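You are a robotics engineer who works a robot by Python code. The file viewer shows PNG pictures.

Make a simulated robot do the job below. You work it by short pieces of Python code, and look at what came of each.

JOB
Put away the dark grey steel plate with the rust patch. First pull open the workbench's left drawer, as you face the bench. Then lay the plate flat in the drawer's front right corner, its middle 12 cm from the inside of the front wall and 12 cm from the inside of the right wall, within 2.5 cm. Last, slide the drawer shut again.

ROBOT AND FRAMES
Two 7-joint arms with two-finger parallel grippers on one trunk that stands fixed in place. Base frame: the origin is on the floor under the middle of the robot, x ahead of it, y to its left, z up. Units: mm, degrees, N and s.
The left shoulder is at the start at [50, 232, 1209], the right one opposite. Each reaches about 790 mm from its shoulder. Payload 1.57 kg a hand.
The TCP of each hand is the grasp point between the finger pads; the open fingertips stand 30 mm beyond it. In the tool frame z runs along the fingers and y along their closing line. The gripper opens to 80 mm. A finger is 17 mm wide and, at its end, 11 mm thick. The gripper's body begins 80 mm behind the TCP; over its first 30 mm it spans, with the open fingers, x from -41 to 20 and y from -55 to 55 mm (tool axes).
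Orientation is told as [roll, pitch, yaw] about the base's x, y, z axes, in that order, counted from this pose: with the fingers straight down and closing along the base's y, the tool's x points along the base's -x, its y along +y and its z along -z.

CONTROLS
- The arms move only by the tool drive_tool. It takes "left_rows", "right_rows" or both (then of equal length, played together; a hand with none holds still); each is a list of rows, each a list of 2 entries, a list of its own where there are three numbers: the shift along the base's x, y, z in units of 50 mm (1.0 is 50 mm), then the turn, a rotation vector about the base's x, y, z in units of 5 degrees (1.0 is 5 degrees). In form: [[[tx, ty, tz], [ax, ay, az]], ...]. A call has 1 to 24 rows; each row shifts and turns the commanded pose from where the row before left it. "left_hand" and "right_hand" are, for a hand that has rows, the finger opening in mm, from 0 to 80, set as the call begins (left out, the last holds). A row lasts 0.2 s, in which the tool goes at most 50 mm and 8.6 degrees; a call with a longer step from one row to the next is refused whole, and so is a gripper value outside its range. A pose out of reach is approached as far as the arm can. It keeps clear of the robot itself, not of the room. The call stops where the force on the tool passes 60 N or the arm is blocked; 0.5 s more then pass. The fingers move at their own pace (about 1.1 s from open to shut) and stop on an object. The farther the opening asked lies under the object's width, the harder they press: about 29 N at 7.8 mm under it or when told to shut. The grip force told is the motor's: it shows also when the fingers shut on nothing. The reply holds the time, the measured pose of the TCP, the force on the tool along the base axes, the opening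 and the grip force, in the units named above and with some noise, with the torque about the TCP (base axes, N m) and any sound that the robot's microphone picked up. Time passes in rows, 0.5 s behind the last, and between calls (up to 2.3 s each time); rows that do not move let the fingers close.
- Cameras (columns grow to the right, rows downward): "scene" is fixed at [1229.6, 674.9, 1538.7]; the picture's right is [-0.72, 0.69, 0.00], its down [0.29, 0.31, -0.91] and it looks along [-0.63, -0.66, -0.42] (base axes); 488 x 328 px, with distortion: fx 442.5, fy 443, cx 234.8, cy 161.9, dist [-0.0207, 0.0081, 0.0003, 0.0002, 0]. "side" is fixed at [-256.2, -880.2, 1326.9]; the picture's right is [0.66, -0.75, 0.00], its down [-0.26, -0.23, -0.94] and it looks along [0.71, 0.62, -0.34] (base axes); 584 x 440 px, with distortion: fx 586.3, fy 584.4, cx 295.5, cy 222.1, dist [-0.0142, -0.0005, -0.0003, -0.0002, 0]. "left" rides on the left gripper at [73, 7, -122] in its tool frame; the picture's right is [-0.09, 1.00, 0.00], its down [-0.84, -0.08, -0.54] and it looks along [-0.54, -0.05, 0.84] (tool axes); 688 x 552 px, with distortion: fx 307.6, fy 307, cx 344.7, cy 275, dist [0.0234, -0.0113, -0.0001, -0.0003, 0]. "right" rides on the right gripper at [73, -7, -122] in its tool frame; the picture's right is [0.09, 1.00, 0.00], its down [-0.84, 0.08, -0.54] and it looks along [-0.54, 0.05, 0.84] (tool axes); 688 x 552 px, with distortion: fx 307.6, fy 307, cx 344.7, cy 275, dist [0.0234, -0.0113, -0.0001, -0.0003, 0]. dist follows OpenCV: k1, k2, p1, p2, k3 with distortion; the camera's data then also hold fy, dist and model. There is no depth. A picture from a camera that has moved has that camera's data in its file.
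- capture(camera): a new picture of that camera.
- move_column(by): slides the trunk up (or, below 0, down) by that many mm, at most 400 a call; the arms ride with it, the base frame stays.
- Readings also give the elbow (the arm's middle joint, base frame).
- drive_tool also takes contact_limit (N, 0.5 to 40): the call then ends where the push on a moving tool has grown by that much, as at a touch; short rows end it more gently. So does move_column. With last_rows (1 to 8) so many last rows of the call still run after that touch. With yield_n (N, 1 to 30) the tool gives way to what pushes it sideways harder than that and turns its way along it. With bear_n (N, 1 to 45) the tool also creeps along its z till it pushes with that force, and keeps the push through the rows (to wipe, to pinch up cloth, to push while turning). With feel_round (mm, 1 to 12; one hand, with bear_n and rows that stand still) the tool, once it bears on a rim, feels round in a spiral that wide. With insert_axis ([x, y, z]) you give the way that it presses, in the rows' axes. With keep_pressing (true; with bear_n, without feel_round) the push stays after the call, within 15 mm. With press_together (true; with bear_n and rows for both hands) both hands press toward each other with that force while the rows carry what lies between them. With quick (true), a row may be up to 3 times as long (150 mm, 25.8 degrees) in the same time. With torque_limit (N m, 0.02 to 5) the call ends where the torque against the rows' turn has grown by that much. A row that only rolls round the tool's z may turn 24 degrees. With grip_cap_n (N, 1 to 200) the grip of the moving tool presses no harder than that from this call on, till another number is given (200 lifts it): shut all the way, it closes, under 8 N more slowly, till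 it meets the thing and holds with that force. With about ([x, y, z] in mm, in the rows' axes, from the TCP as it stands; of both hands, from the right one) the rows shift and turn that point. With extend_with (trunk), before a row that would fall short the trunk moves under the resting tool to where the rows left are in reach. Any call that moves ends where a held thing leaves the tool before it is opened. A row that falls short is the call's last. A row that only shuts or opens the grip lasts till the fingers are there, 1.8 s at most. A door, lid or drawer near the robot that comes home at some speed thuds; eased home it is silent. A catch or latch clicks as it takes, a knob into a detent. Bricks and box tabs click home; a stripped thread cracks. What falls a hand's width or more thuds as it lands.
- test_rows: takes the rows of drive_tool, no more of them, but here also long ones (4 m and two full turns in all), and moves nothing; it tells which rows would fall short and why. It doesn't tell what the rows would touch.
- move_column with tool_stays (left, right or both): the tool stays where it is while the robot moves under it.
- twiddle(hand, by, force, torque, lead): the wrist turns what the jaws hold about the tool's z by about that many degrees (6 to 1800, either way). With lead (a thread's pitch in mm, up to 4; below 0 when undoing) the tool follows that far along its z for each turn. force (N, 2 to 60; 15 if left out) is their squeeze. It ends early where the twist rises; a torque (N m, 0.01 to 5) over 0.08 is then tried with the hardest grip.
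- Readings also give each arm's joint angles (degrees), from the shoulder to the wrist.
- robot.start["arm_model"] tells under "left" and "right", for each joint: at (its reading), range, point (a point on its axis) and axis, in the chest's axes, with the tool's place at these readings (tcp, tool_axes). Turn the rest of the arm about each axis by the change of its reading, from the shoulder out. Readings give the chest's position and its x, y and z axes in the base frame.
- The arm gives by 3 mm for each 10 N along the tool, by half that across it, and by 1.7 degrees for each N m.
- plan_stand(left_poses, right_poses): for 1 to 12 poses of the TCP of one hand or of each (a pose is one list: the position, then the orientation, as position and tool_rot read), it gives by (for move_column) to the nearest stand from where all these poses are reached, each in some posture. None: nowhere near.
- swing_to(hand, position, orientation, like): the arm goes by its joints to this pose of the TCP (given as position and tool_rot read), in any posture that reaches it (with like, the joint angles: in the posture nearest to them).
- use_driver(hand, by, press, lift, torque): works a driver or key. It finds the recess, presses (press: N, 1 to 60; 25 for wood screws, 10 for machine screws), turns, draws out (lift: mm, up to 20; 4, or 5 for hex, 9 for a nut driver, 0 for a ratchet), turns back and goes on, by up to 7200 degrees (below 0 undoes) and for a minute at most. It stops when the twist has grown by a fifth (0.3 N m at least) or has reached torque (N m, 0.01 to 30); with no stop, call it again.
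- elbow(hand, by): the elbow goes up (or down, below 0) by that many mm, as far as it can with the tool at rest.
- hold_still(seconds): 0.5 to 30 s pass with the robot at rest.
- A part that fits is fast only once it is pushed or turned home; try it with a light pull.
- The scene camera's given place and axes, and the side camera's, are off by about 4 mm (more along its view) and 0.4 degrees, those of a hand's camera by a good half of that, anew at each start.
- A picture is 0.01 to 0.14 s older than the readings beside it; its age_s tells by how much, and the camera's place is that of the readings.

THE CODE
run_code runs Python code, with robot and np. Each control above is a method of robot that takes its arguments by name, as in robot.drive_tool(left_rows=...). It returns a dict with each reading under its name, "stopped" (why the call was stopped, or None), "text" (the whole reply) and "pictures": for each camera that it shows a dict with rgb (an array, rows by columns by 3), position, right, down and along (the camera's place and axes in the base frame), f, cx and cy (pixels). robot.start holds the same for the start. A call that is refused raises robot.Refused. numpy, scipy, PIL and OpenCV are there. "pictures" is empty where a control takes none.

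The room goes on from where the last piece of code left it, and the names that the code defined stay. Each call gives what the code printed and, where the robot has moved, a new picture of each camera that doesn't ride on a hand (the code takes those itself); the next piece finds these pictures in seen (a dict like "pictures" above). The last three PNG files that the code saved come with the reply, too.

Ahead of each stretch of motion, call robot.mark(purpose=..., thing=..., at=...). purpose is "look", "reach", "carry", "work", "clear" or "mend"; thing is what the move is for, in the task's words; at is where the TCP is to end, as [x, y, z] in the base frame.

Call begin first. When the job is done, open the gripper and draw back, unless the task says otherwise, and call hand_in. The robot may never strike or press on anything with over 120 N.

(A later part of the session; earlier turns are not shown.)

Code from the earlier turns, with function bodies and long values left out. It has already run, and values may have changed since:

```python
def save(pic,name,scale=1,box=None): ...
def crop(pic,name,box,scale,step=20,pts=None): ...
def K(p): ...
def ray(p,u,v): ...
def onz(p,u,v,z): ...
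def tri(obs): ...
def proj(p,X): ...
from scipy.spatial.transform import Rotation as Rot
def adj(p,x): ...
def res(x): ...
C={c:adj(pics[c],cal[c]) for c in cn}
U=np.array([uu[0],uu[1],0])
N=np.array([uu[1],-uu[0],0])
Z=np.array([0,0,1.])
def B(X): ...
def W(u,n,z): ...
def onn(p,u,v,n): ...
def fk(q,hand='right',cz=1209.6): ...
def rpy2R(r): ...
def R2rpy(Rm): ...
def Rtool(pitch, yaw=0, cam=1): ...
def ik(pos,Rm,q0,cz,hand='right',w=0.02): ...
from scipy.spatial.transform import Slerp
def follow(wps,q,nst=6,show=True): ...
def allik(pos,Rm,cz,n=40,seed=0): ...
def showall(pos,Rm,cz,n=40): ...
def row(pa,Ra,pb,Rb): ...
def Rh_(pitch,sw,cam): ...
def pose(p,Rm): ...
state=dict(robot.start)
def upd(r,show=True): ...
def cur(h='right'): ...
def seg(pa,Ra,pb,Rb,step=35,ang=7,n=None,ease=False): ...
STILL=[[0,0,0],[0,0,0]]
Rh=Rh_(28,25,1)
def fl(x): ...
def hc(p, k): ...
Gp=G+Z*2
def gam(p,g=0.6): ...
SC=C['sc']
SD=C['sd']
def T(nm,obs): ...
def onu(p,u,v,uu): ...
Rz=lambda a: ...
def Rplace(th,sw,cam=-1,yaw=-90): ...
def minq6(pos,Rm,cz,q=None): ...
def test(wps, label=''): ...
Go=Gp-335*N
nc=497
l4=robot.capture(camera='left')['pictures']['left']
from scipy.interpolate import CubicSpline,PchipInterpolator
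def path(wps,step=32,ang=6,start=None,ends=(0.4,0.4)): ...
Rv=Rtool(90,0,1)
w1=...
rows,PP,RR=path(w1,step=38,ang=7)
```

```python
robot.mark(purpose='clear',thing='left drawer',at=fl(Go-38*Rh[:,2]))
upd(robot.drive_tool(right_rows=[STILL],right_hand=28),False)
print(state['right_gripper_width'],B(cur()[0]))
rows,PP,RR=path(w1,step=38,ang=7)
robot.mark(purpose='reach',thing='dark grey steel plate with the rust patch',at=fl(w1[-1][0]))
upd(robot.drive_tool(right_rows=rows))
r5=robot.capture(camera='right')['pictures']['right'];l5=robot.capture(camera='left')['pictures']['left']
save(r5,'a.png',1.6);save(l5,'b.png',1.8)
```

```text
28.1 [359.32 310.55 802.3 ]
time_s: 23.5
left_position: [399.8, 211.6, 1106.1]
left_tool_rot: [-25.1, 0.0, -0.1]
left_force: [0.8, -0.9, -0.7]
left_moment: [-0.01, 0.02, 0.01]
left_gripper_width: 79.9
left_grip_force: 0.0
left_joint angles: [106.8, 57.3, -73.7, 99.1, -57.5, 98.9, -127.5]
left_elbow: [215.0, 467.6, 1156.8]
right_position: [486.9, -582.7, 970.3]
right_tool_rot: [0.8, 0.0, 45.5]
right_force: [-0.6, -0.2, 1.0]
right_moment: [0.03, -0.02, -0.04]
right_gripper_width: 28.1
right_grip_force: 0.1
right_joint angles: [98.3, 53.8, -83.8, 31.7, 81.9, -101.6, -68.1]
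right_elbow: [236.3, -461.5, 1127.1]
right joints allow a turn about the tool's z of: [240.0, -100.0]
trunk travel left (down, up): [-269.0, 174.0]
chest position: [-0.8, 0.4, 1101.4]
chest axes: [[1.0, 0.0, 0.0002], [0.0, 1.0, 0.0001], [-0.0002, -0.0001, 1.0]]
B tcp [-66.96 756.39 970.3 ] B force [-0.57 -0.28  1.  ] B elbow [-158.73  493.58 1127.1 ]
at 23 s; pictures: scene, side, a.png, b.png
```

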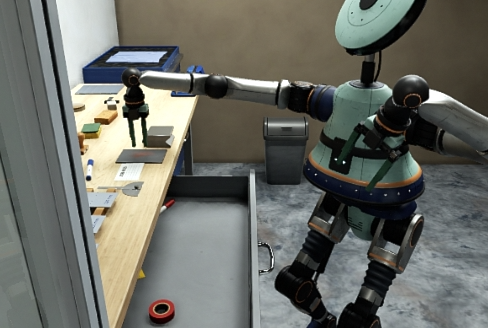

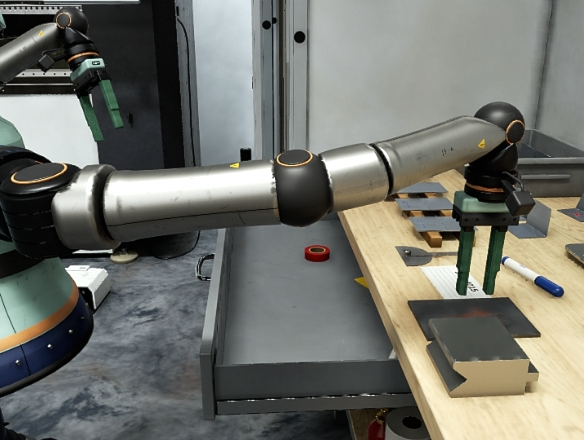

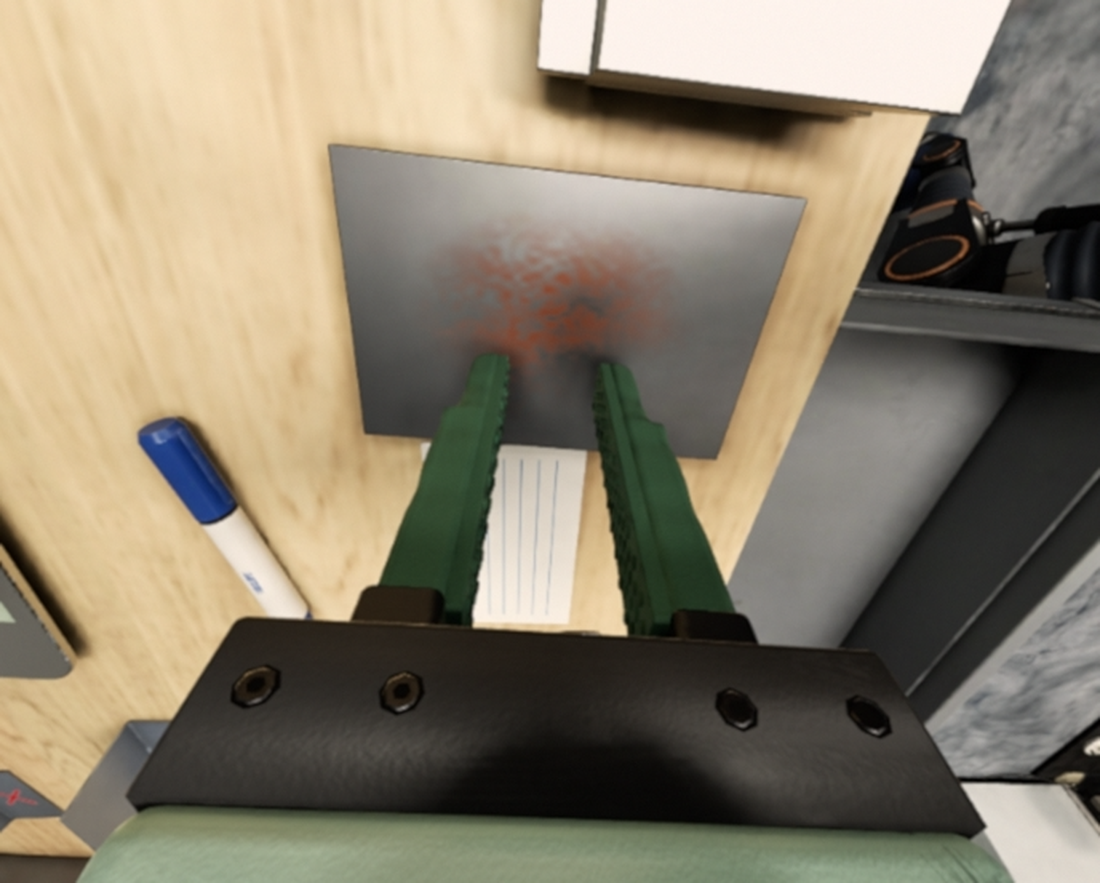

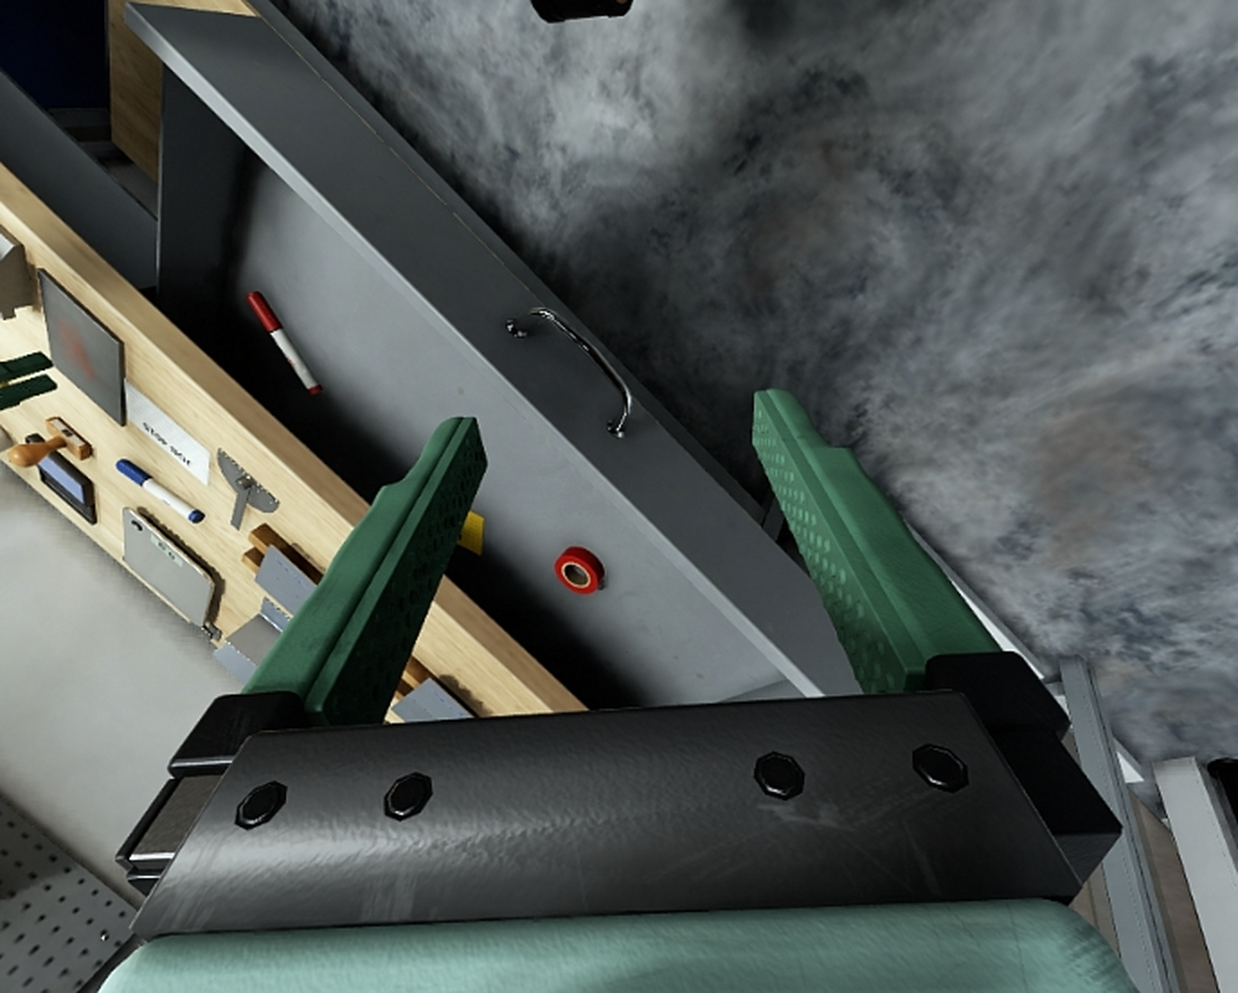

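```python
R5=hc(r5,'r');L5=hc(l5,'l')
for z in(904,906):
    print(z,[B(onz(R5,u/1.6-.2,v/1.6-.2,z))[:2] for u,v in((330,145),(806,199),(717,459),(365,433))])
print('edge',B(onz(R5,930/1.6,115/1.6,900)),B(onz(R5,729/1.6,583/1.6,900)))
T('FR',[(R5,503.6,124.2),(SC,166.3,149.0),(SD,426.3,337.5),(C['r'],145.5,214.5)])
T('BL',[(R5,228,270.5),(SC,114.8,161.7),(SD,508,296.7)])
crop(gam(r5),'a.png',(440,150,688,480),3.6,10,proj(R5,[W(u,378,z) for u in(100,200,300,400) for z in(748,831,858)]+[W(-57,n,z) for n in(500,540,580) for z in(748,831)]))
```

```text
904 [array([-124.28,  833.61]), array([-124.58,  673.29]), array([-14.56, 672.66]), array([-13.75, 833.92])]
906 [array([-124.43,  832.88]), array([-124.72,  674.27]), array([-15.87, 673.64]), array([-15.07, 833.19])]
edge [-152.01  640.36  900.  ] [ 72.34 639.22 900.  ]
FR [-124.32  672.8   905.88] [1.3, 0.7, 1.3, 0.3]
BL [-14.53 832.6  905.62] [0.7, 0.6, 0.4]
at 23 s; pictures: a.png
```

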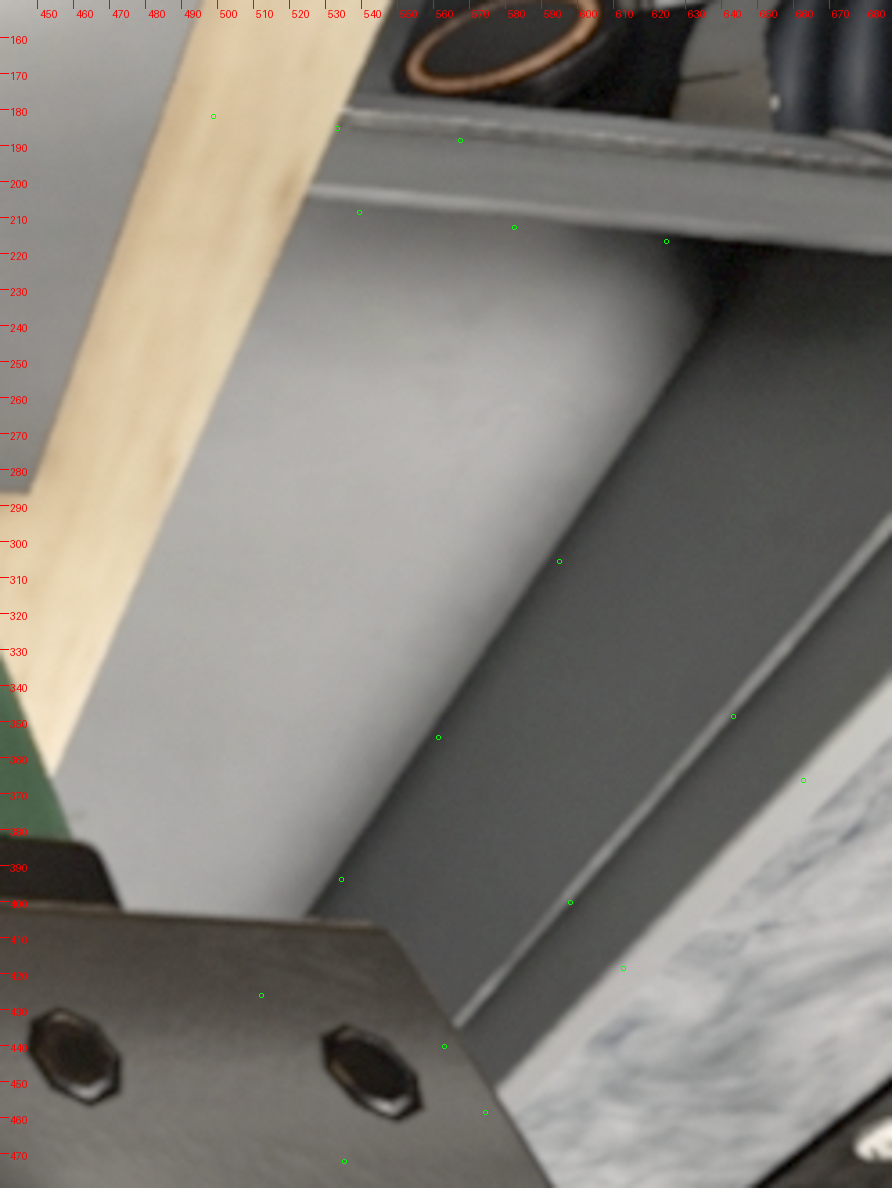

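```python
PL='dark grey steel plate with the rust patch'
robot.mark(purpose='reach',thing=PL,at=fl(W(-69.5,759,935)))
upd(robot.drive_tool(right_rows=seg(*cur(),W(-69.5,759,936),Rv,n=3,ease=True)))
```

```text
time_s: 24.7
left_position: [400.0, 211.8, 1105.9]
left_tool_rot: [-25.1, 0.1, -0.1]
left_force: [-0.4, 0.0, 0.0]
left_moment: [-0.01, 0.0, 0.01]
left_gripper_width: 79.9
left_grip_force: 0.1
left_joint angles: [106.8, 57.3, -73.6, 99.1, -57.5, 98.9, -127.5]
left_elbow: [215.0, 467.6, 1156.8]
right_position: [486.6, -585.7, 936.8]
right_tool_rot: [0.2, 0.1, 45.0]
right_force: [0.1, -0.2, -0.7]
right_moment: [-0.02, -0.01, -0.02]
right_gripper_width: 28.1
right_grip_force: 0.0
right_joint angles: [93.2, 55.8, -82.6, 34.7, 82.7, -97.4, -66.4]
right_elbow: [232.6, -460.9, 1114.6]
right joints allow a turn about the tool's z of: [240.0, -100.0]
trunk travel left (down, up): [-269.0, 174.0]
chest position: [-0.6, 0.5, 1101.4]
chest axes: [[1.0, 0.0, -0.0001], [0.0, 1.0, -0.0001], [0.0001, 0.0001, 1.0]]
B tcp [-69.29 758.3  936.8 ] B force [-0.07  0.21 -0.7 ] B elbow [-160.93  490.54 1114.6 ]
at 25 s; pictures: scene, side
```

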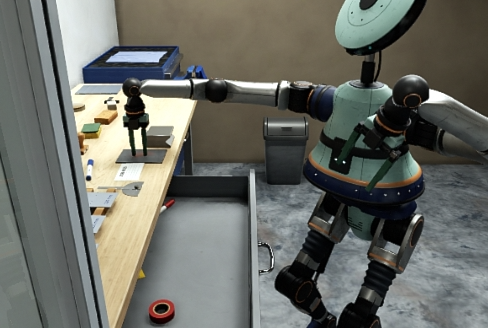

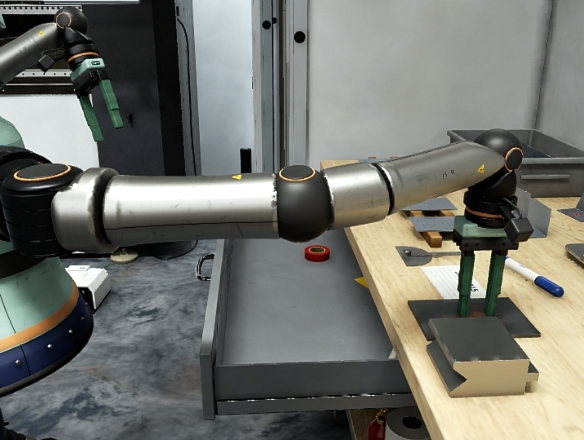

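```python
robot.mark(purpose='work',thing=PL,at=fl(W(-70.5,668,934)))
st=[3,6]+[9]*8+[6,3]
rows=[STILL,STILL]+[[fl((-N-U/90)*s/50),[0,0,0]] for s in st]
upd(robot.drive_tool(right_rows=rows,bear_n=14))
r6=robot.capture(camera='right')['pictures']['right'];save(r6,'a.png',1.6)
```

```text
time_s: 27.8
left_position: [399.7, 212.2, 1105.9]
left_tool_rot: [-25.1, 0.0, -0.1]
left_force: [0.7, -1.3, -0.9]
left_moment: [0.03, 0.01, -0.02]
left_gripper_width: 79.9
left_grip_force: 0.1
left_joint angles: [106.8, 57.3, -73.6, 99.1, -57.5, 98.9, -127.5]
left_elbow: [215.0, 467.6, 1156.8]
right_position: [425.7, -523.4, 936.2]
right_tool_rot: [-0.4, -0.3, 45.0]
right_force: [6.5, -5.6, 15.0]
right_moment: [-0.04, 0.07, 0.05]
right_gripper_width: 26.8
right_grip_force: 0.0
right_joint angles: [88.3, 75.5, -79.0, 77.3, 87.5, -98.5, -43.5]
right_elbow: [142.7, -514.9, 1103.5]
right joints allow a turn about the tool's z of: [210.0, -130.0]
trunk travel left (down, up): [-269.0, 174.0]
chest position: [-0.4, 1.8, 1100.5]
chest axes: [[1.0, 0.0, 0.0003], [0.0, 1.0, -0.0007], [-0.0003, 0.0007, 1.0]]
B tcp [-68.39 671.19 936.2 ] B force [ 0.65  8.56 15.  ] B elbow [-262.71  465.26 1103.5 ]
at 28 s; pictures: scene, side, a.png
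```

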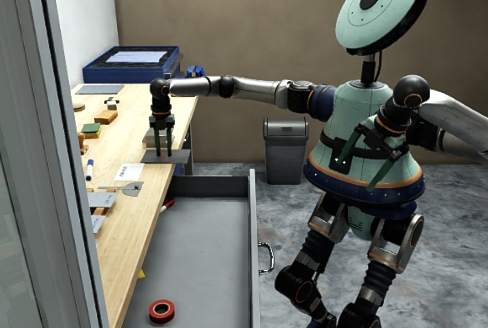

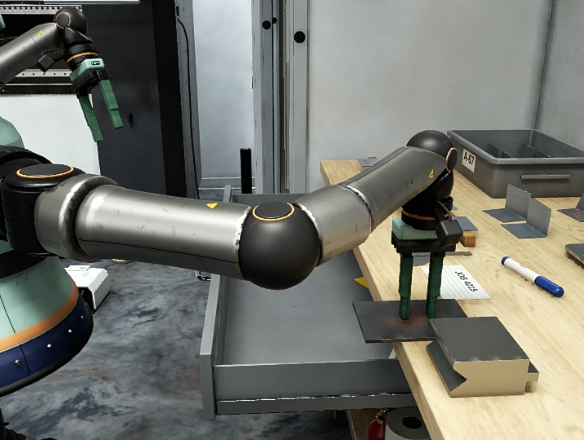

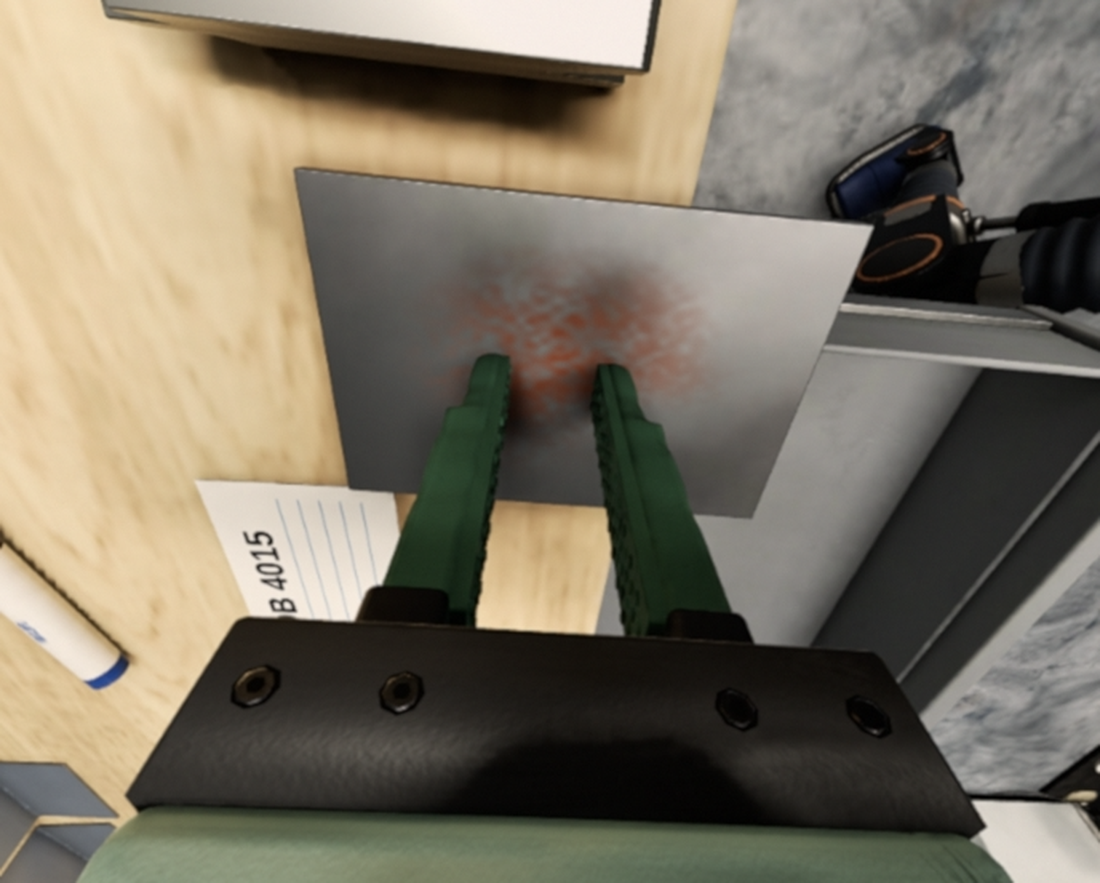

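```python
R6=hc(r6,'r')
print([B(onz(R6,u/1.6-.2,v/1.6-.2,905.5))[:2] for u,v in((294,169),(873,226),(752,518),(349,488))])
print('edge',B(onz(R6,736/1.6,0,900)),B(onz(R6,596/1.6,632/1.6,900)))
crop(seen['side'],'a.png',(340,280,480,360),9,10,proj(SD,[W(-124,586,905.5),W(-124,586,901.5),W(-14,586,905.5)]))
czg=1156
Rg=Rtool(8,0,1)
w2=[(W(-69,671,990),Rv,czg),(W(-69,605,960),Rtool(48,0,1),czg),(W(-69,548,928),Rtool(14,0,1),czg),(W(-69,544,911),Rg,czg),(W(-69,598,904),Rg,czg)]
test(w2+[(W(-69,598,950),Rtool(10,0,1),czg),(W(20,510,990),Rtool(30,-40,1),czg),(W(88,502,960),Rtool(45,-90,1),czg),(W(88,502,850),Rtool(44,-90,1),czg),(W(160,502,793),Rtool(46,-90,1),czg),(W(175,502,810),Rtool(48,-90,1),czg)])
```

```text
[array([-123.49,  746.78]), array([-124.7 ,  586.48]), array([-14.41, 585.45]), array([-13.79, 746.4 ])]
edge [-168.94  637.69  900.  ] [ 73.19 635.94 900.  ]
 every row is in reach
at 28 s; pictures: scene, side, a.png
```

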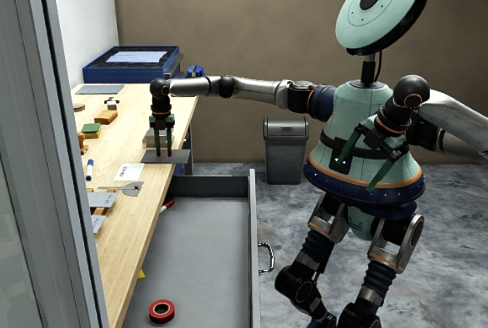

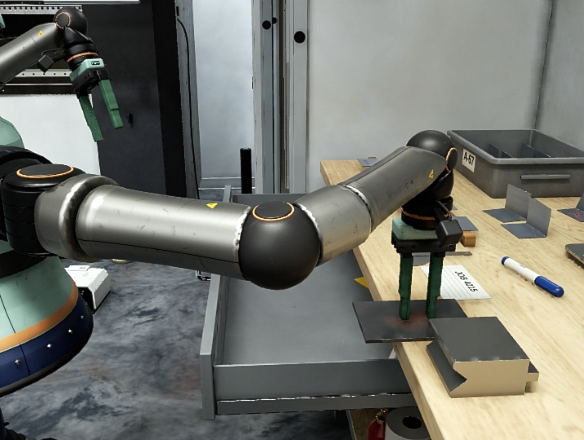

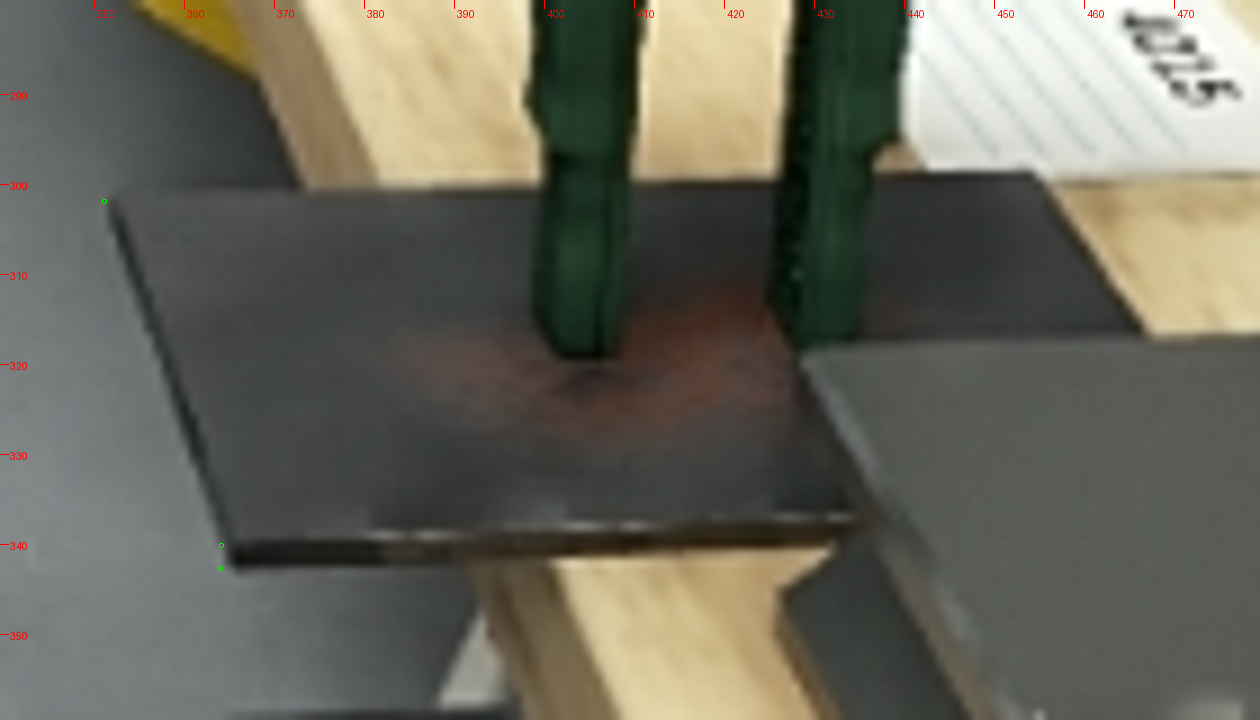

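```python
robot.mark(purpose='reach',thing=PL,at=fl(W(-69,600,904)))
upd(robot.move_column(by=55))
czg=state['chest position'][2]
for pit in(4,6,8):
    Rg=Rtool(pit,0,1);Gp2=W(-69,600,904)
    w2=[(W(-69,605,962),Rtool(48,0,1)),(W(-69,550,932),Rtool(16,0,1)),(Gp2-54*Rg[:,2],Rg)]
    rows,PP,RR=path(w2,step=30,ang=7.5)
    p,Rm=w2[-1];ex=[]
    for w in [(Gp2,Rg),(W(-69,598,950),Rtool(10,0,1)),(W(20,510,990),Rtool(30,-40,1)),(W(88,502,960),Rtool(45,-90,1)),(W(88,502,850),Rtool(44,-90,1)),(W(160,502,793),Rtool(46,-90,1))]:
        ex.append([fl(x) for x in row(p,Rm,*w)]);p,Rm=w
    print(pit,len(rows),robot.test_rows(right_rows=rows+ex)['text'])
print(np.array([B(p+R_@[0,25,30]) for p,R_ in zip(PP,RR)]).round())
```

```text
time_s: 29.1
left_position: [401.0, 210.8, 1162.0]
left_tool_rot: [-25.1, 0.1, -0.1]
left_force: [0.3, -0.4, 0.2]
left_moment: [0.0, 0.02, -0.03]
left_gripper_width: 79.9
left_grip_force: 0.0
left_joint angles: [107.0, 57.2, -73.7, 99.0, -57.4, 99.1, -127.5]
left_elbow: [214.8, 468.1, 1211.7]
right_position: [422.7, -523.1, 983.1]
right_tool_rot: [0.2, 0.1, 45.1]
right_force: [0.2, 0.1, 0.6]
right_moment: [0.01, 0.01, 0.06]
right_gripper_width: 28.3
right_grip_force: 0.0
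right_joint angles: [87.9, 75.9, -79.8, 78.0, 87.8, -98.0, -43.1]
right_elbow: [143.2, -512.7, 1154.0]
trunk travel left (down, up): [-324.0, 119.0]
chest position: [-0.7, 0.6, 1154.4]
chest axes: [[1.0, 0.0, -0.0001], [0.0, 1.0, 0.0002], [0.0001, -0.0002, 1.0]]
B tcp [-70.31 668.85 983.1 ] B force [0.21 0.07 0.6 ] B elbow [-260.8   464.06 1154.  ]
4 13 every row is in reach
6 13 every row is in reach
8 13 every row is in reach
[[-70. 644. 953.]
 [-70. 641. 951.]
 [-70. 635. 946.]
 [-70. 629. 941.]
 [-69. 623. 936.]
 [-69. 617. 931.]
 [-69. 611. 926.]
 [-69. 604. 921.]
 [-69. 595. 917.]
 [-69. 585. 913.]
 [-69. 577. 908.]
 [-69. 572. 902.]
 [-69. 572. 890.]
 [-69. 573. 883.]]
at 29 s; pictures: scene, side
```

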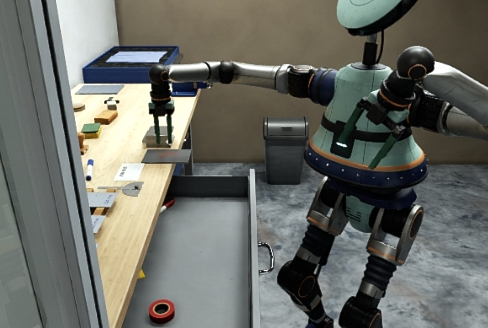

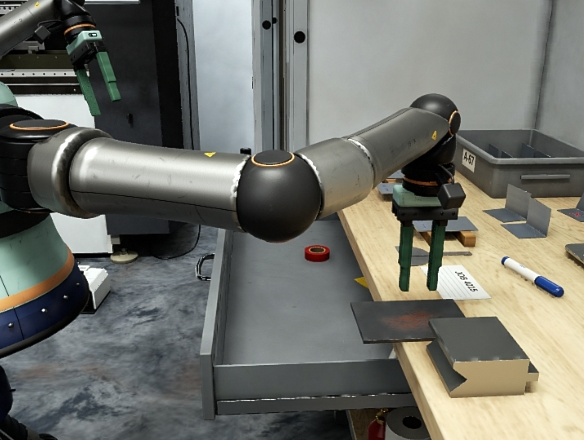

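```python
Rg=Rtool(4,0,1);Gp2=W(-69,600,904)
w2=[(W(-69,600,972),Rtool(48,0,1)),(W(-69,547,942),Rtool(16,0,1)),(Gp2-55*Rg[:,2],Rg)]
rows,PP,RR=path(w2,step=24,ang=7.5)
print(np.array([B(p+R_@[0,25,30])[1:] for p,R_ in zip(PP,RR)]).round().tolist())
t=robot.test_rows(right_rows=rows)['text'];print(t)
if t.startswith('every'):
    upd(robot.drive_tool(right_rows=rows))
r7=robot.capture(camera='right')['pictures']['right'];R7=hc(r7,'r')
crop(r7,'a.png',(150,0,540,420),2.4,20,proj(R7,[W(u,n,z) for u in(-124,-14) for n in(586,746) for z in(901,906)]))
```

```text
[[644.0, 953.0], [641.0, 952.0], [633.0, 948.0], [625.0, 945.0], [618.0, 941.0], [611.0, 937.0], [604.0, 934.0], [596.0, 931.0], [586.0, 927.0], [576.0, 922.0], [570.0, 916.0], [570.0, 907.0], [572.0, 889.0], [573.0, 881.0]]
right hand would fall short: row 9, 10 (row 9: joint 4 at its end (1 is at the shoulder); short by 7.0 mm and 3.0 degrees; another posture of the arm reaches the last pose; with extend_with the robot looks for a place from which the rows are in reach)
at 29 s; pictures: scene, side, a.png
```

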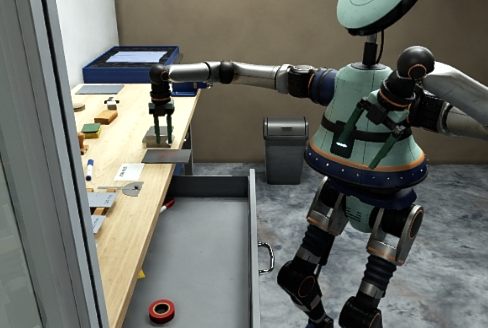

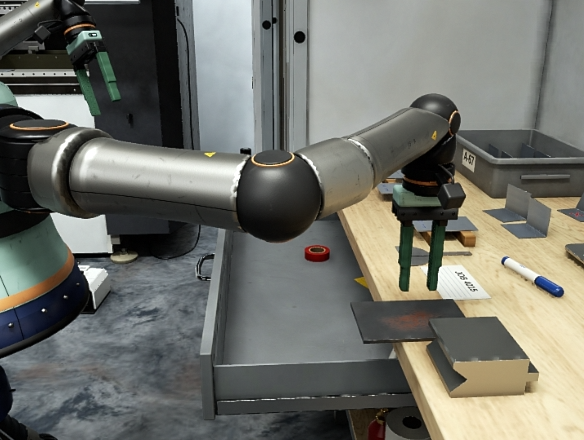

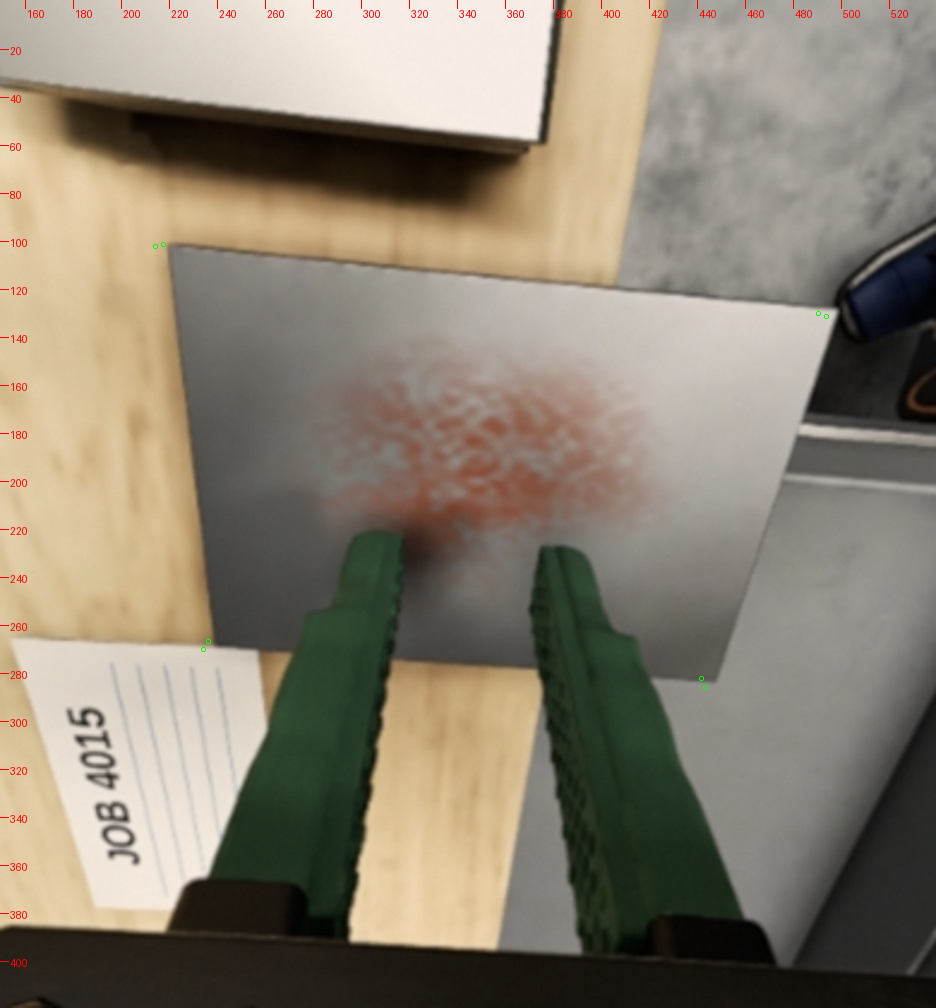

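```python
Gp2=W(-69,599,904)
w2=[(W(-69,615,968),Rtool(42,0,1)),(W(-69,548,941),Rtool(8,0,1)),(Gp2-56*Rg[:,2],Rg)]
rows,PP,RR=path(w2,step=20,ang=7.5)
print(np.array([B(p+R_@[0,25,30])[1:] for p,R_ in zip(PP,RR)]).round().tolist())
t=robot.test_rows(right_rows=rows)['text'];print(t)
if t.startswith('every'):
    upd(robot.drive_tool(right_rows=rows))
r7=robot.capture(camera='right')['pictures']['right'];R7=hc(r7,'r')
crop(r7,'a.png',(150,0,540,420),2.4,20,proj(R7,[W(u,n,z) for u in(-124,-14) for n in(583.5,743.5) for z in(901,906)]))
```

```text
[[644.0, 953.0], [643.0, 952.0], [642.0, 948.0], [639.0, 944.0], [636.0, 940.0], [631.0, 936.0], [627.0, 933.0], [621.0, 930.0], [613.0, 927.0], [600.0, 924.0], [587.0, 921.0], [577.0, 916.0], [573.0, 909.0], [571.0, 890.0], [571.0, 881.0]]
every row is in reach
time_s: 32.3
left_position: [401.1, 210.9, 1162.2]
left_tool_rot: [-25.1, 0.1, -0.1]
left_force: [-0.1, 0.8, 0.0]
left_moment: [0.03, 0.01, 0.01]
left_gripper_width: 79.9
left_grip_force: 0.0
left_joint angles: [107.0, 57.2, -73.7, 98.9, -57.4, 99.1, -127.5]
left_elbow: [214.8, 468.1, 1211.7]
right_position: [336.6, -435.2, 907.6]
right_tool_rot: [-86.3, -0.4, 45.2]
right_force: [0.0, -0.7, -0.3]
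right_moment: [-0.01, -0.03, 0.01]
right_gripper_width: 28.3
right_grip_force: 0.0
right_joint angles: [52.5, 73.6, -114.3, 131.1, -33.5, -114.3, 38.5]
right_elbow: [126.8, -510.7, 1087.3]
right joints allow a turn about the tool's z of: [140.0, -210.0]
trunk travel left (down, up): [-324.0, 119.0]
chest position: [-0.8, 0.7, 1154.5]
chest axes: [[1.0, 0.0, 0.0], [0.0, 1.0, 0.0], [0.0, 0.0, 1.0]]
B tcp [-69.16 545.82 907.6 ] B force [-0.49  0.5  -0.3 ] B elbow [-270.99  451.06 1087.3 ]
at 32 s; pictures: scene, side, a.png
```

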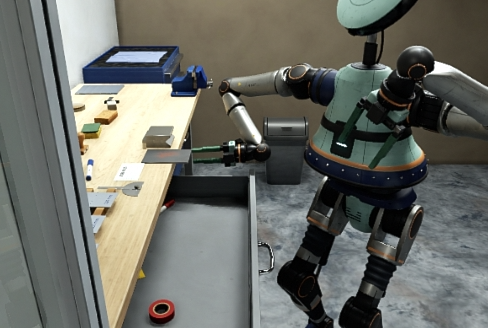

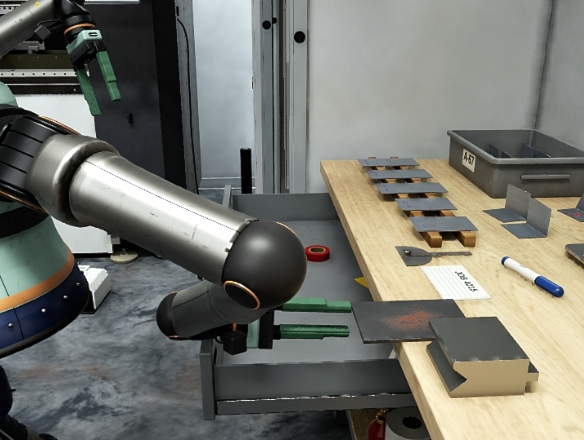

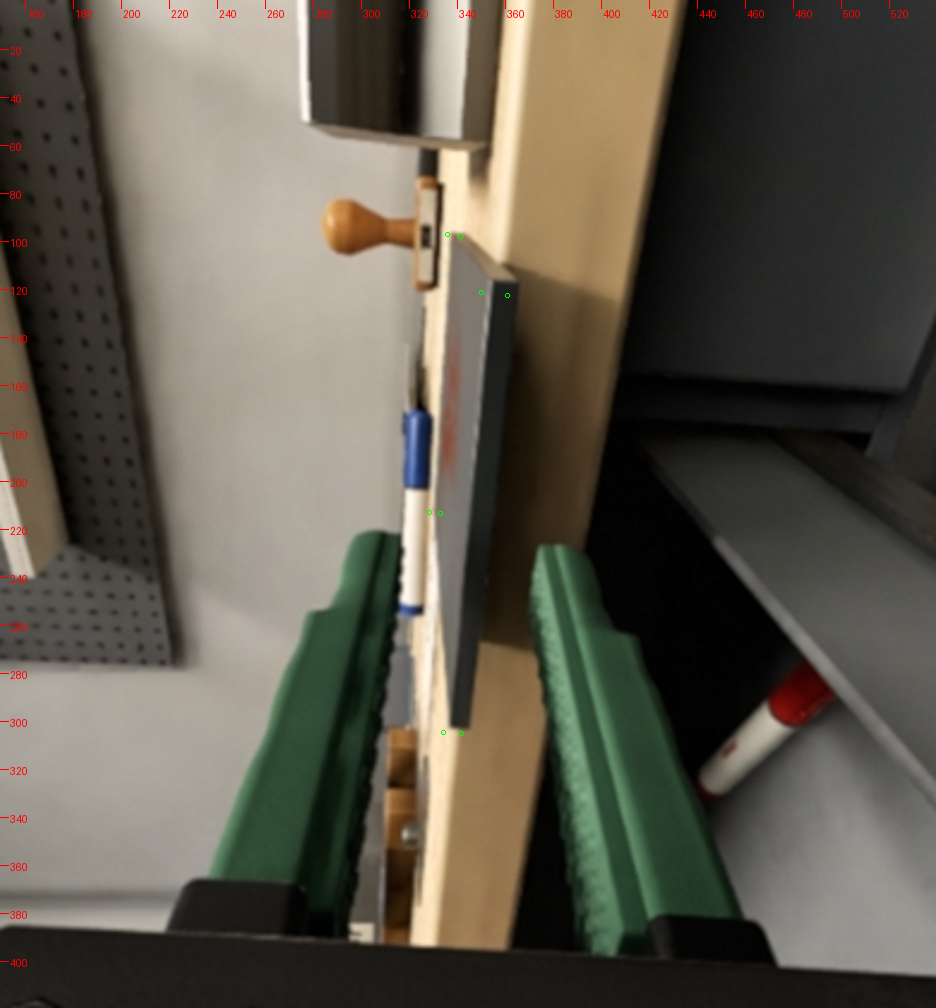

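```python
Gp2=W(-70,598,904)
robot.mark(purpose='reach',thing=PL,at=fl(Gp2))
upd(robot.drive_tool(right_rows=seg(*cur(),Gp2,Rg,n=3,ease=True)))
if state['stopped'] is None and np.linalg.norm(state['right_force'])<3:
    upd(robot.drive_tool(right_rows=[[[0,0,0.04],[0,0,0]]]*3+[STILL],right_hand=0))
r8=robot.capture(camera='right')['pictures']['right'];R8=hc(r8,'r')
crop(r8,'a.png',(150,0,540,420),2.4,20)
```

```text
time_s: 33.5
left_position: [401.1, 210.8, 1162.2]
left_tool_rot: [-25.1, 0.1, -0.1]
left_force: [-0.3, -0.2, -0.2]
left_moment: [0.0, 0.01, 0.0]
left_gripper_width: 79.9
left_grip_force: 0.1
left_joint angles: [107.0, 57.2, -73.7, 98.9, -57.4, 99.1, -127.5]
left_elbow: [214.8, 468.1, 1211.7]
right_position: [371.4, -470.3, 905.8]
right_tool_rot: [-86.1, 0.0, 44.8]
right_force: [-0.4, -0.7, -0.4]
right_moment: [-0.03, -0.02, 0.01]
right_gripper_width: 28.3
right_grip_force: 0.0
right_joint angles: [55.6, 76.8, -110.7, 124.3, -29.1, -103.3, 38.8]
right_elbow: [117.0, -513.7, 1103.5]
right joints allow a turn about the tool's z of: [140.0, -220.0]
trunk travel left (down, up): [-324.0, 119.0]
chest position: [-0.8, 0.6, 1154.5]
chest axes: [[1.0, 0.0, 0.0], [0.0, 1.0, 0.0001], [0.0, -0.0001, 1.0]]
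B tcp [-69.32 595.24 905.8 ] B force [-0.78  0.21 -0.4 ] B elbow [-280.05  446.26 1103.5 ]
time_s: 34.5
left_position: [401.2, 210.8, 1162.2]
left_tool_rot: [-25.1, 0.1, -0.1]
left_force: [-0.5, 0.2, 0.0]
left_moment: [0.0, 0.01, 0.01]
left_gripper_width: 79.9
left_grip_force: 0.0
left_joint angles: [107.0, 57.2, -73.7, 98.9, -57.4, 99.1, -127.5]
left_elbow: [218.0, 470.7, 1210.4]
right_position: [373.1, -470.6, 911.0]
right_tool_rot: [-86.8, 0.0, 45.1]
right_force: [1.7, -1.1, -0.3]
right_moment: [-0.32, -0.35, 0.11]
right_gripper_width: 6.0
right_grip_force: 29.3
right_joint angles: [55.6, 77.3, -110.6, 124.8, -30.0, -103.4, 38.5]
right_elbow: [114.2, -517.5, 1101.2]
right joints allow a turn about the tool's z of: [140.0, -220.0]
trunk travel left (down, up): [-324.0, 119.0]
chest position: [-0.7, 0.7, 1154.5]
chest axes: [[1.0, 0.0, -0.0001], [0.0, 1.0, 0.0], [0.0001, 0.0, 1.0]]
B tcp [-68.33 596.66 911.  ] B force [ 0.43  1.98 -0.3 ] B elbow [-284.72  446.97 1101.2 ]
at 34 s; pictures: scene, side, a.png
```

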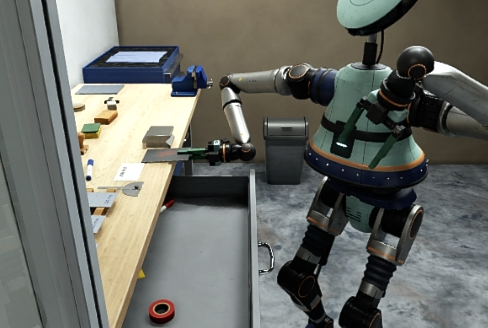

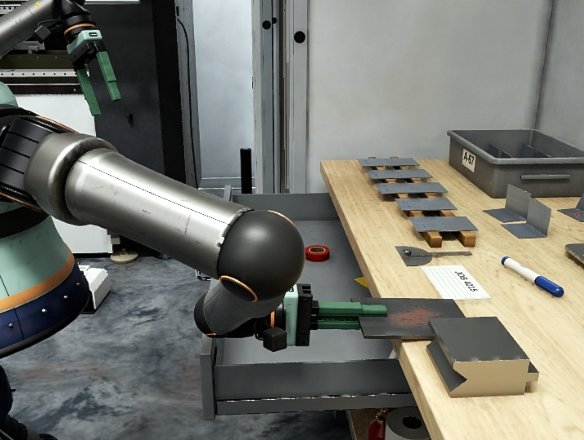

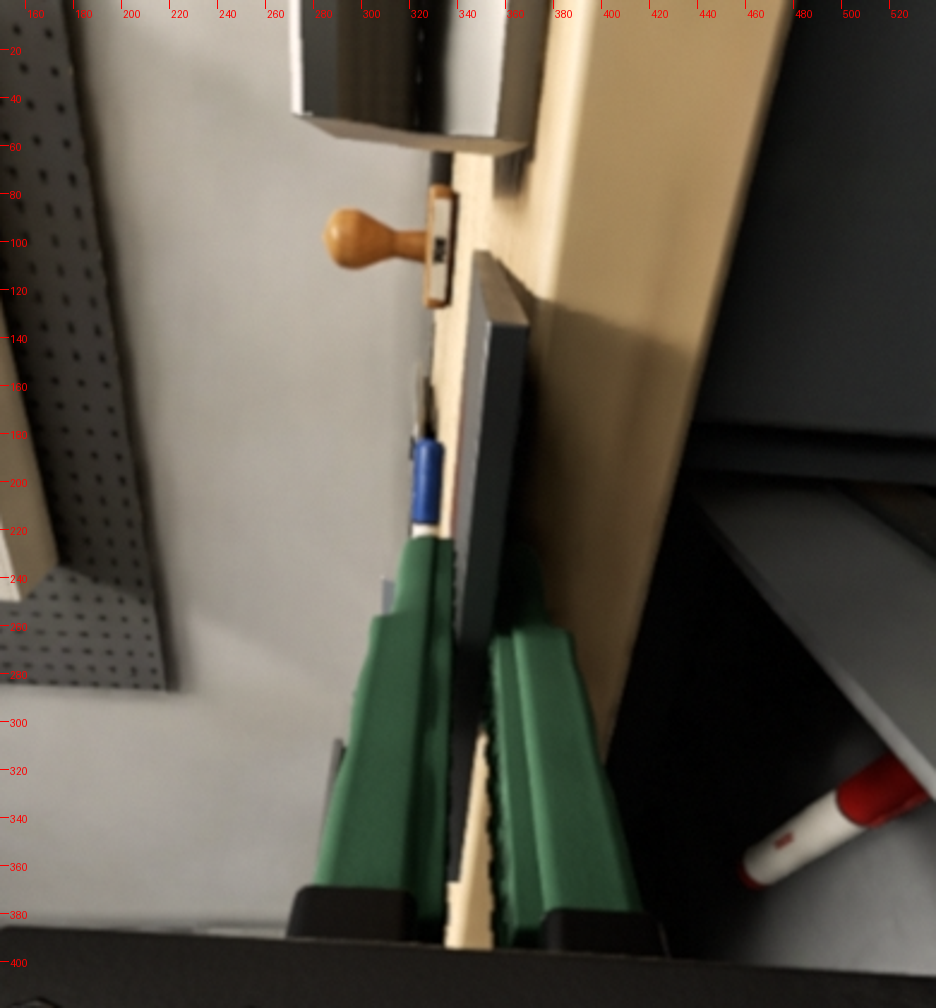

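```python
def path5(wps,step=25,ang=5,ends=(0.3,0.3),s0=None):
    # wps: (u,n,z,pitch,yaw); keeps the plate's cross edge level
    A=np.array([s0]+list(wps),float)
    d=np.maximum(np.linalg.norm(np.diff(A[:,:3],axis=0),axis=1)/step,np.linalg.norm(np.diff(A[:,3:],axis=0),axis=1)/ang)
    t=np.r_[0,np.cumsum(d)];n=max(1,int(np.ceil(t[-1]-sum(ends))))
    w=np.r_[[ends[0]] if ends[0] else [],np.ones(n),[ends[1]] if ends[1] else []]
    ts=np.minimum(np.r_[0,np.cumsum(w)]/w.sum()*t[-1],t[-1])
    S=PchipInterpolator(t,A)(ts);PP=np.array([W(*s[:3]) for s in S]);RR=[Rtool(s[3],s[4],1) for s in S]
    return [[fl(x) for x in row(PP[i],RR[i],PP[i+1],RR[i+1])] for i in range(len(ts)-1)],PP,RR
s0=[-69,597,910.5,4,0]
w3=[(-60,590,940,6,-2),(-20,555,962,20,-20),(40,520,950,36,-55),(80,504,915,43,-83),(88,502,876,44,-90)]
rows,PP,RR=path5(w3,step=16,ang=5.5,s0=s0)
print(len(rows),robot.test_rows(right_rows=rows)['text'])
for p,R_ in zip(PP,RR): print(B(p).round(),B(p+R_@[55,3,147]).round(),B(p+R_@[-55,3,147]).round(),'cam',B(p+R_@[95,15,-110]).round())
```

```text
23 right hand would fall short: row 12, 13, 14, 15, 16, 17, 18, 19, 20, 21, 22 (row 12: the arm would meet the robot's body; short by 4.0 mm and 3.0 degrees; another posture of the arm reaches the last pose; with extend_with the robot looks for a place from which the rows are in reach)
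[-69. 597. 910.] [-124.  743.  897.] [-14. 743. 897.] cam [-164.  486.  903.]
[-68. 596. 916.] [-123.  743.  902.] [-13. 743. 902.] cam [-163.  485.  909.]
[-64. 593. 932.] [-121.  738.  916.] [-11. 740. 916.] cam [-157.  481.  926.]
[-58. 589. 942.] [-120.  732.  923.] [-10. 737. 923.] cam [-149.  474.  939.]
[-50. 582. 950.] [-119.  720.  923.] [-10. 731. 923.] cam [-134.  462.  952.]
[-41. 572. 956.] [-119.  703.  921.] [-11. 722. 921.] cam [-115.  447.  966.]
[-30. 563. 960.] [-119.  684.  915.] [-13. 712. 915.] cam [-94. 432. 977.]
[-20. 555. 962.] [-119.  666.  909.] [-15. 703. 909.] cam [-73. 421. 985.]
[-12. 549. 962.] [-117.  649.  903.] [-17. 695. 903.] cam [-54. 412. 990.]
[ -3. 544. 961.] [-115.  632.  896.] [-19. 686. 896.] cam [-35. 405. 994.]
[  5. 538. 960.] [-112.  615.  889.] [-21. 676. 889.] cam [-15. 399. 997.]
[ 14. 534. 958.] [-108.  598.  882.] [-22. 666. 882.] cam [  4. 394. 999.]
[ 22. 529. 956.] [-103.  580.  876.] [-23. 656. 876.] cam [  23.  390. 1001.]
[ 30. 525. 953.] [-97. 563. 869.] [-24. 646. 869.] cam [  42.  388. 1002.]
[ 38. 521. 951.] [-90. 547. 863.] [-24. 635. 863.] cam [  60.  386. 1002.]
[ 46. 517. 948.] [-81. 530. 856.] [-24. 624. 856.] cam [  79.  386. 1002.]
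[ 54. 514. 943.] [-71. 513. 849.] [-24. 612. 849.] cam [  99.  387. 1000.]
[ 62. 510. 937.] [-60. 496. 840.] [-23. 600. 840.] cam [118. 389. 997.]
[ 70. 507. 930.] [-48. 481. 830.] [-21. 588. 830.] cam [136. 392. 992.]
[ 76. 505. 922.] [-38. 469. 820.] [-19. 577. 820.] cam [150. 396. 985.]
[ 81. 504. 912.] [-29. 460. 809.] [-18. 569. 809.] cam [161. 400. 976.]
[ 85. 503. 898.] [-22. 453. 795.] [-16. 563. 795.] cam [170. 403. 963.]
[ 87. 502. 881.] [-17. 448. 777.] [-16. 558. 777.] cam [176. 406. 947.]
[ 88. 502. 876.] [-16. 447. 772.] [-16. 557. 772.] cam [178. 407. 942.]
at 34 s; pictures: scene, side
```

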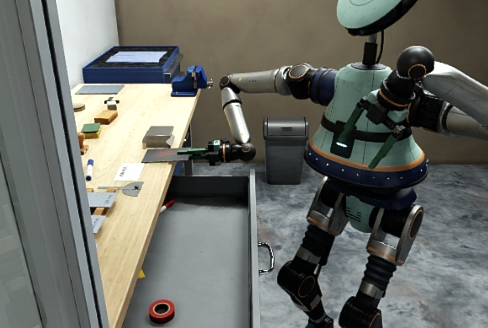

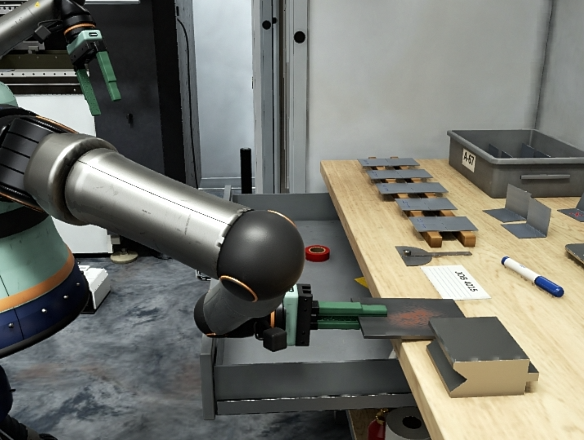

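```python
def clear(PP,RR):
    loc=np.array([[x,y,z] for x in np.linspace(-55,55,5) for y in(3,) for z in np.linspace(-13,147,9)])
    boxes={'bench':([-900,636,865],[900,1300,901]),'die':([-300,660,900],[-148,790,955]),'rwall':([-66,360,740],[-57,900,832]),'front':([-69,358,740],[800,383,859])}
    out={}
    for k,(lo,hi) in boxes.items():
        m=[]
        for p,R_ in list(zip(PP,RR))[3:]:
            X=B(p+loc@np.array(R_).T);m.append(np.linalg.norm(np.maximum(0,np.maximum(np.array(lo)-X,X-np.array(hi))),axis=1).min())
        out[k]=round(min(m))
    return out
cands={
'a':[(-62,592,945,7,-1),(-25,555,992,30,-15),(35,512,985,46,-48),(72,502,935,49,-78),(80,502,885,48,-90)],
'b':[(-62,592,945,7,-1),(-20,545,985,28,-15),(50,495,970,44,-45),(85,498,920,47,-75),(88,502,876,45,-90)],
'c':[(-62,592,945,7,-1),(-25,555,1000,34,-15),(30,515,1000,54,-48),(65,502,945,55,-78),(75,502,888,51,-90)],
'd':[(-58,592,945,7,-1),(10,545,985,28,-12),(80,495,970,46,-42),(95,498,915,49,-72),(84,502,876,47,-90)],
}
for k,w3 in cands.items():
    rows,PP,RR=path5(w3,step=20,ang=6,s0=s0)
    print(k,len(rows),clear(PP,RR),robot.test_rows(right_rows=rows[:24])['text'])
```

```text
a 22 {'bench': 0, 'die': 30, 'rwall': 17, 'front': 64} every row is in reach
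b 21 {'bench': 0, 'die': 30, 'rwall': 18, 'front': 64} every row is in reach
c 23 {'bench': 0, 'die': 30, 'rwall': 22, 'front': 64} every row is in reach
d 22 {'bench': 0, 'die': 35, 'rwall': 37, 'front': 64} every row is in reach
at 34 s; pictures: scene, side
```

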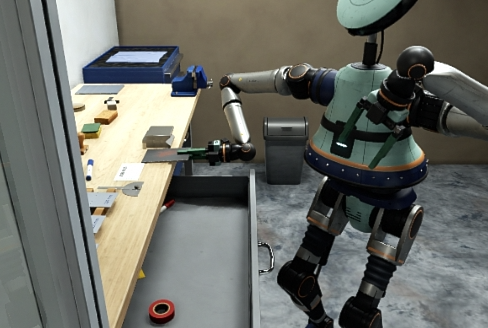

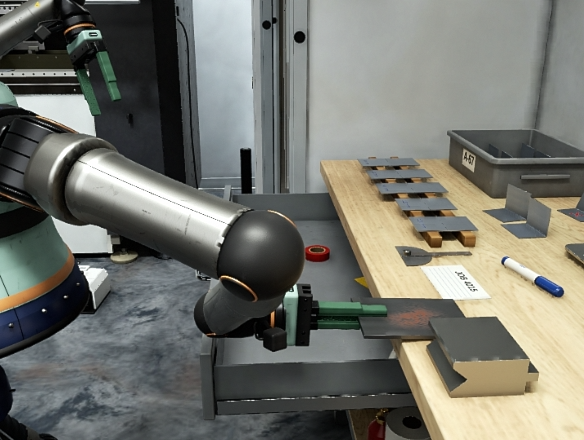

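```python
cands={
'e':[(-58,590,948,6,-1),(10,525,995,24,-12),(70,478,985,44,-42),(92,492,920,48,-72),(86,502,876,45,-90)],
'f':[(-58,590,948,6,-1),(10,535,1005,28,-12),(70,482,1000,46,-42),(92,492,925,49,-72),(86,502,876,45,-90)],
'g':[(-58,590,948,6,-1),(10,545,1015,32,-12),(70,490,1012,49,-42),(92,496,930,50,-72),(86,502,876,45,-90)],
}
for k,w3 in cands.items():
    rows,PP,RR=path5(w3,step=22,ang=6,s0=s0)
    print(k,len(rows),clear(PP,RR),robot.test_rows(right_rows=rows[:24])['text'])
```

```text
e 23 {'bench': 10, 'die': 35, 'rwall': 33, 'front': 64} every row is in reach
f 22 {'bench': 11, 'die': 36, 'rwall': 38, 'front': 63} every row is in reach
g 22 {'bench': 13, 'die': 36, 'rwall': 41, 'front': 64} every row is in reach
at 34 s; pictures: scene, side
```

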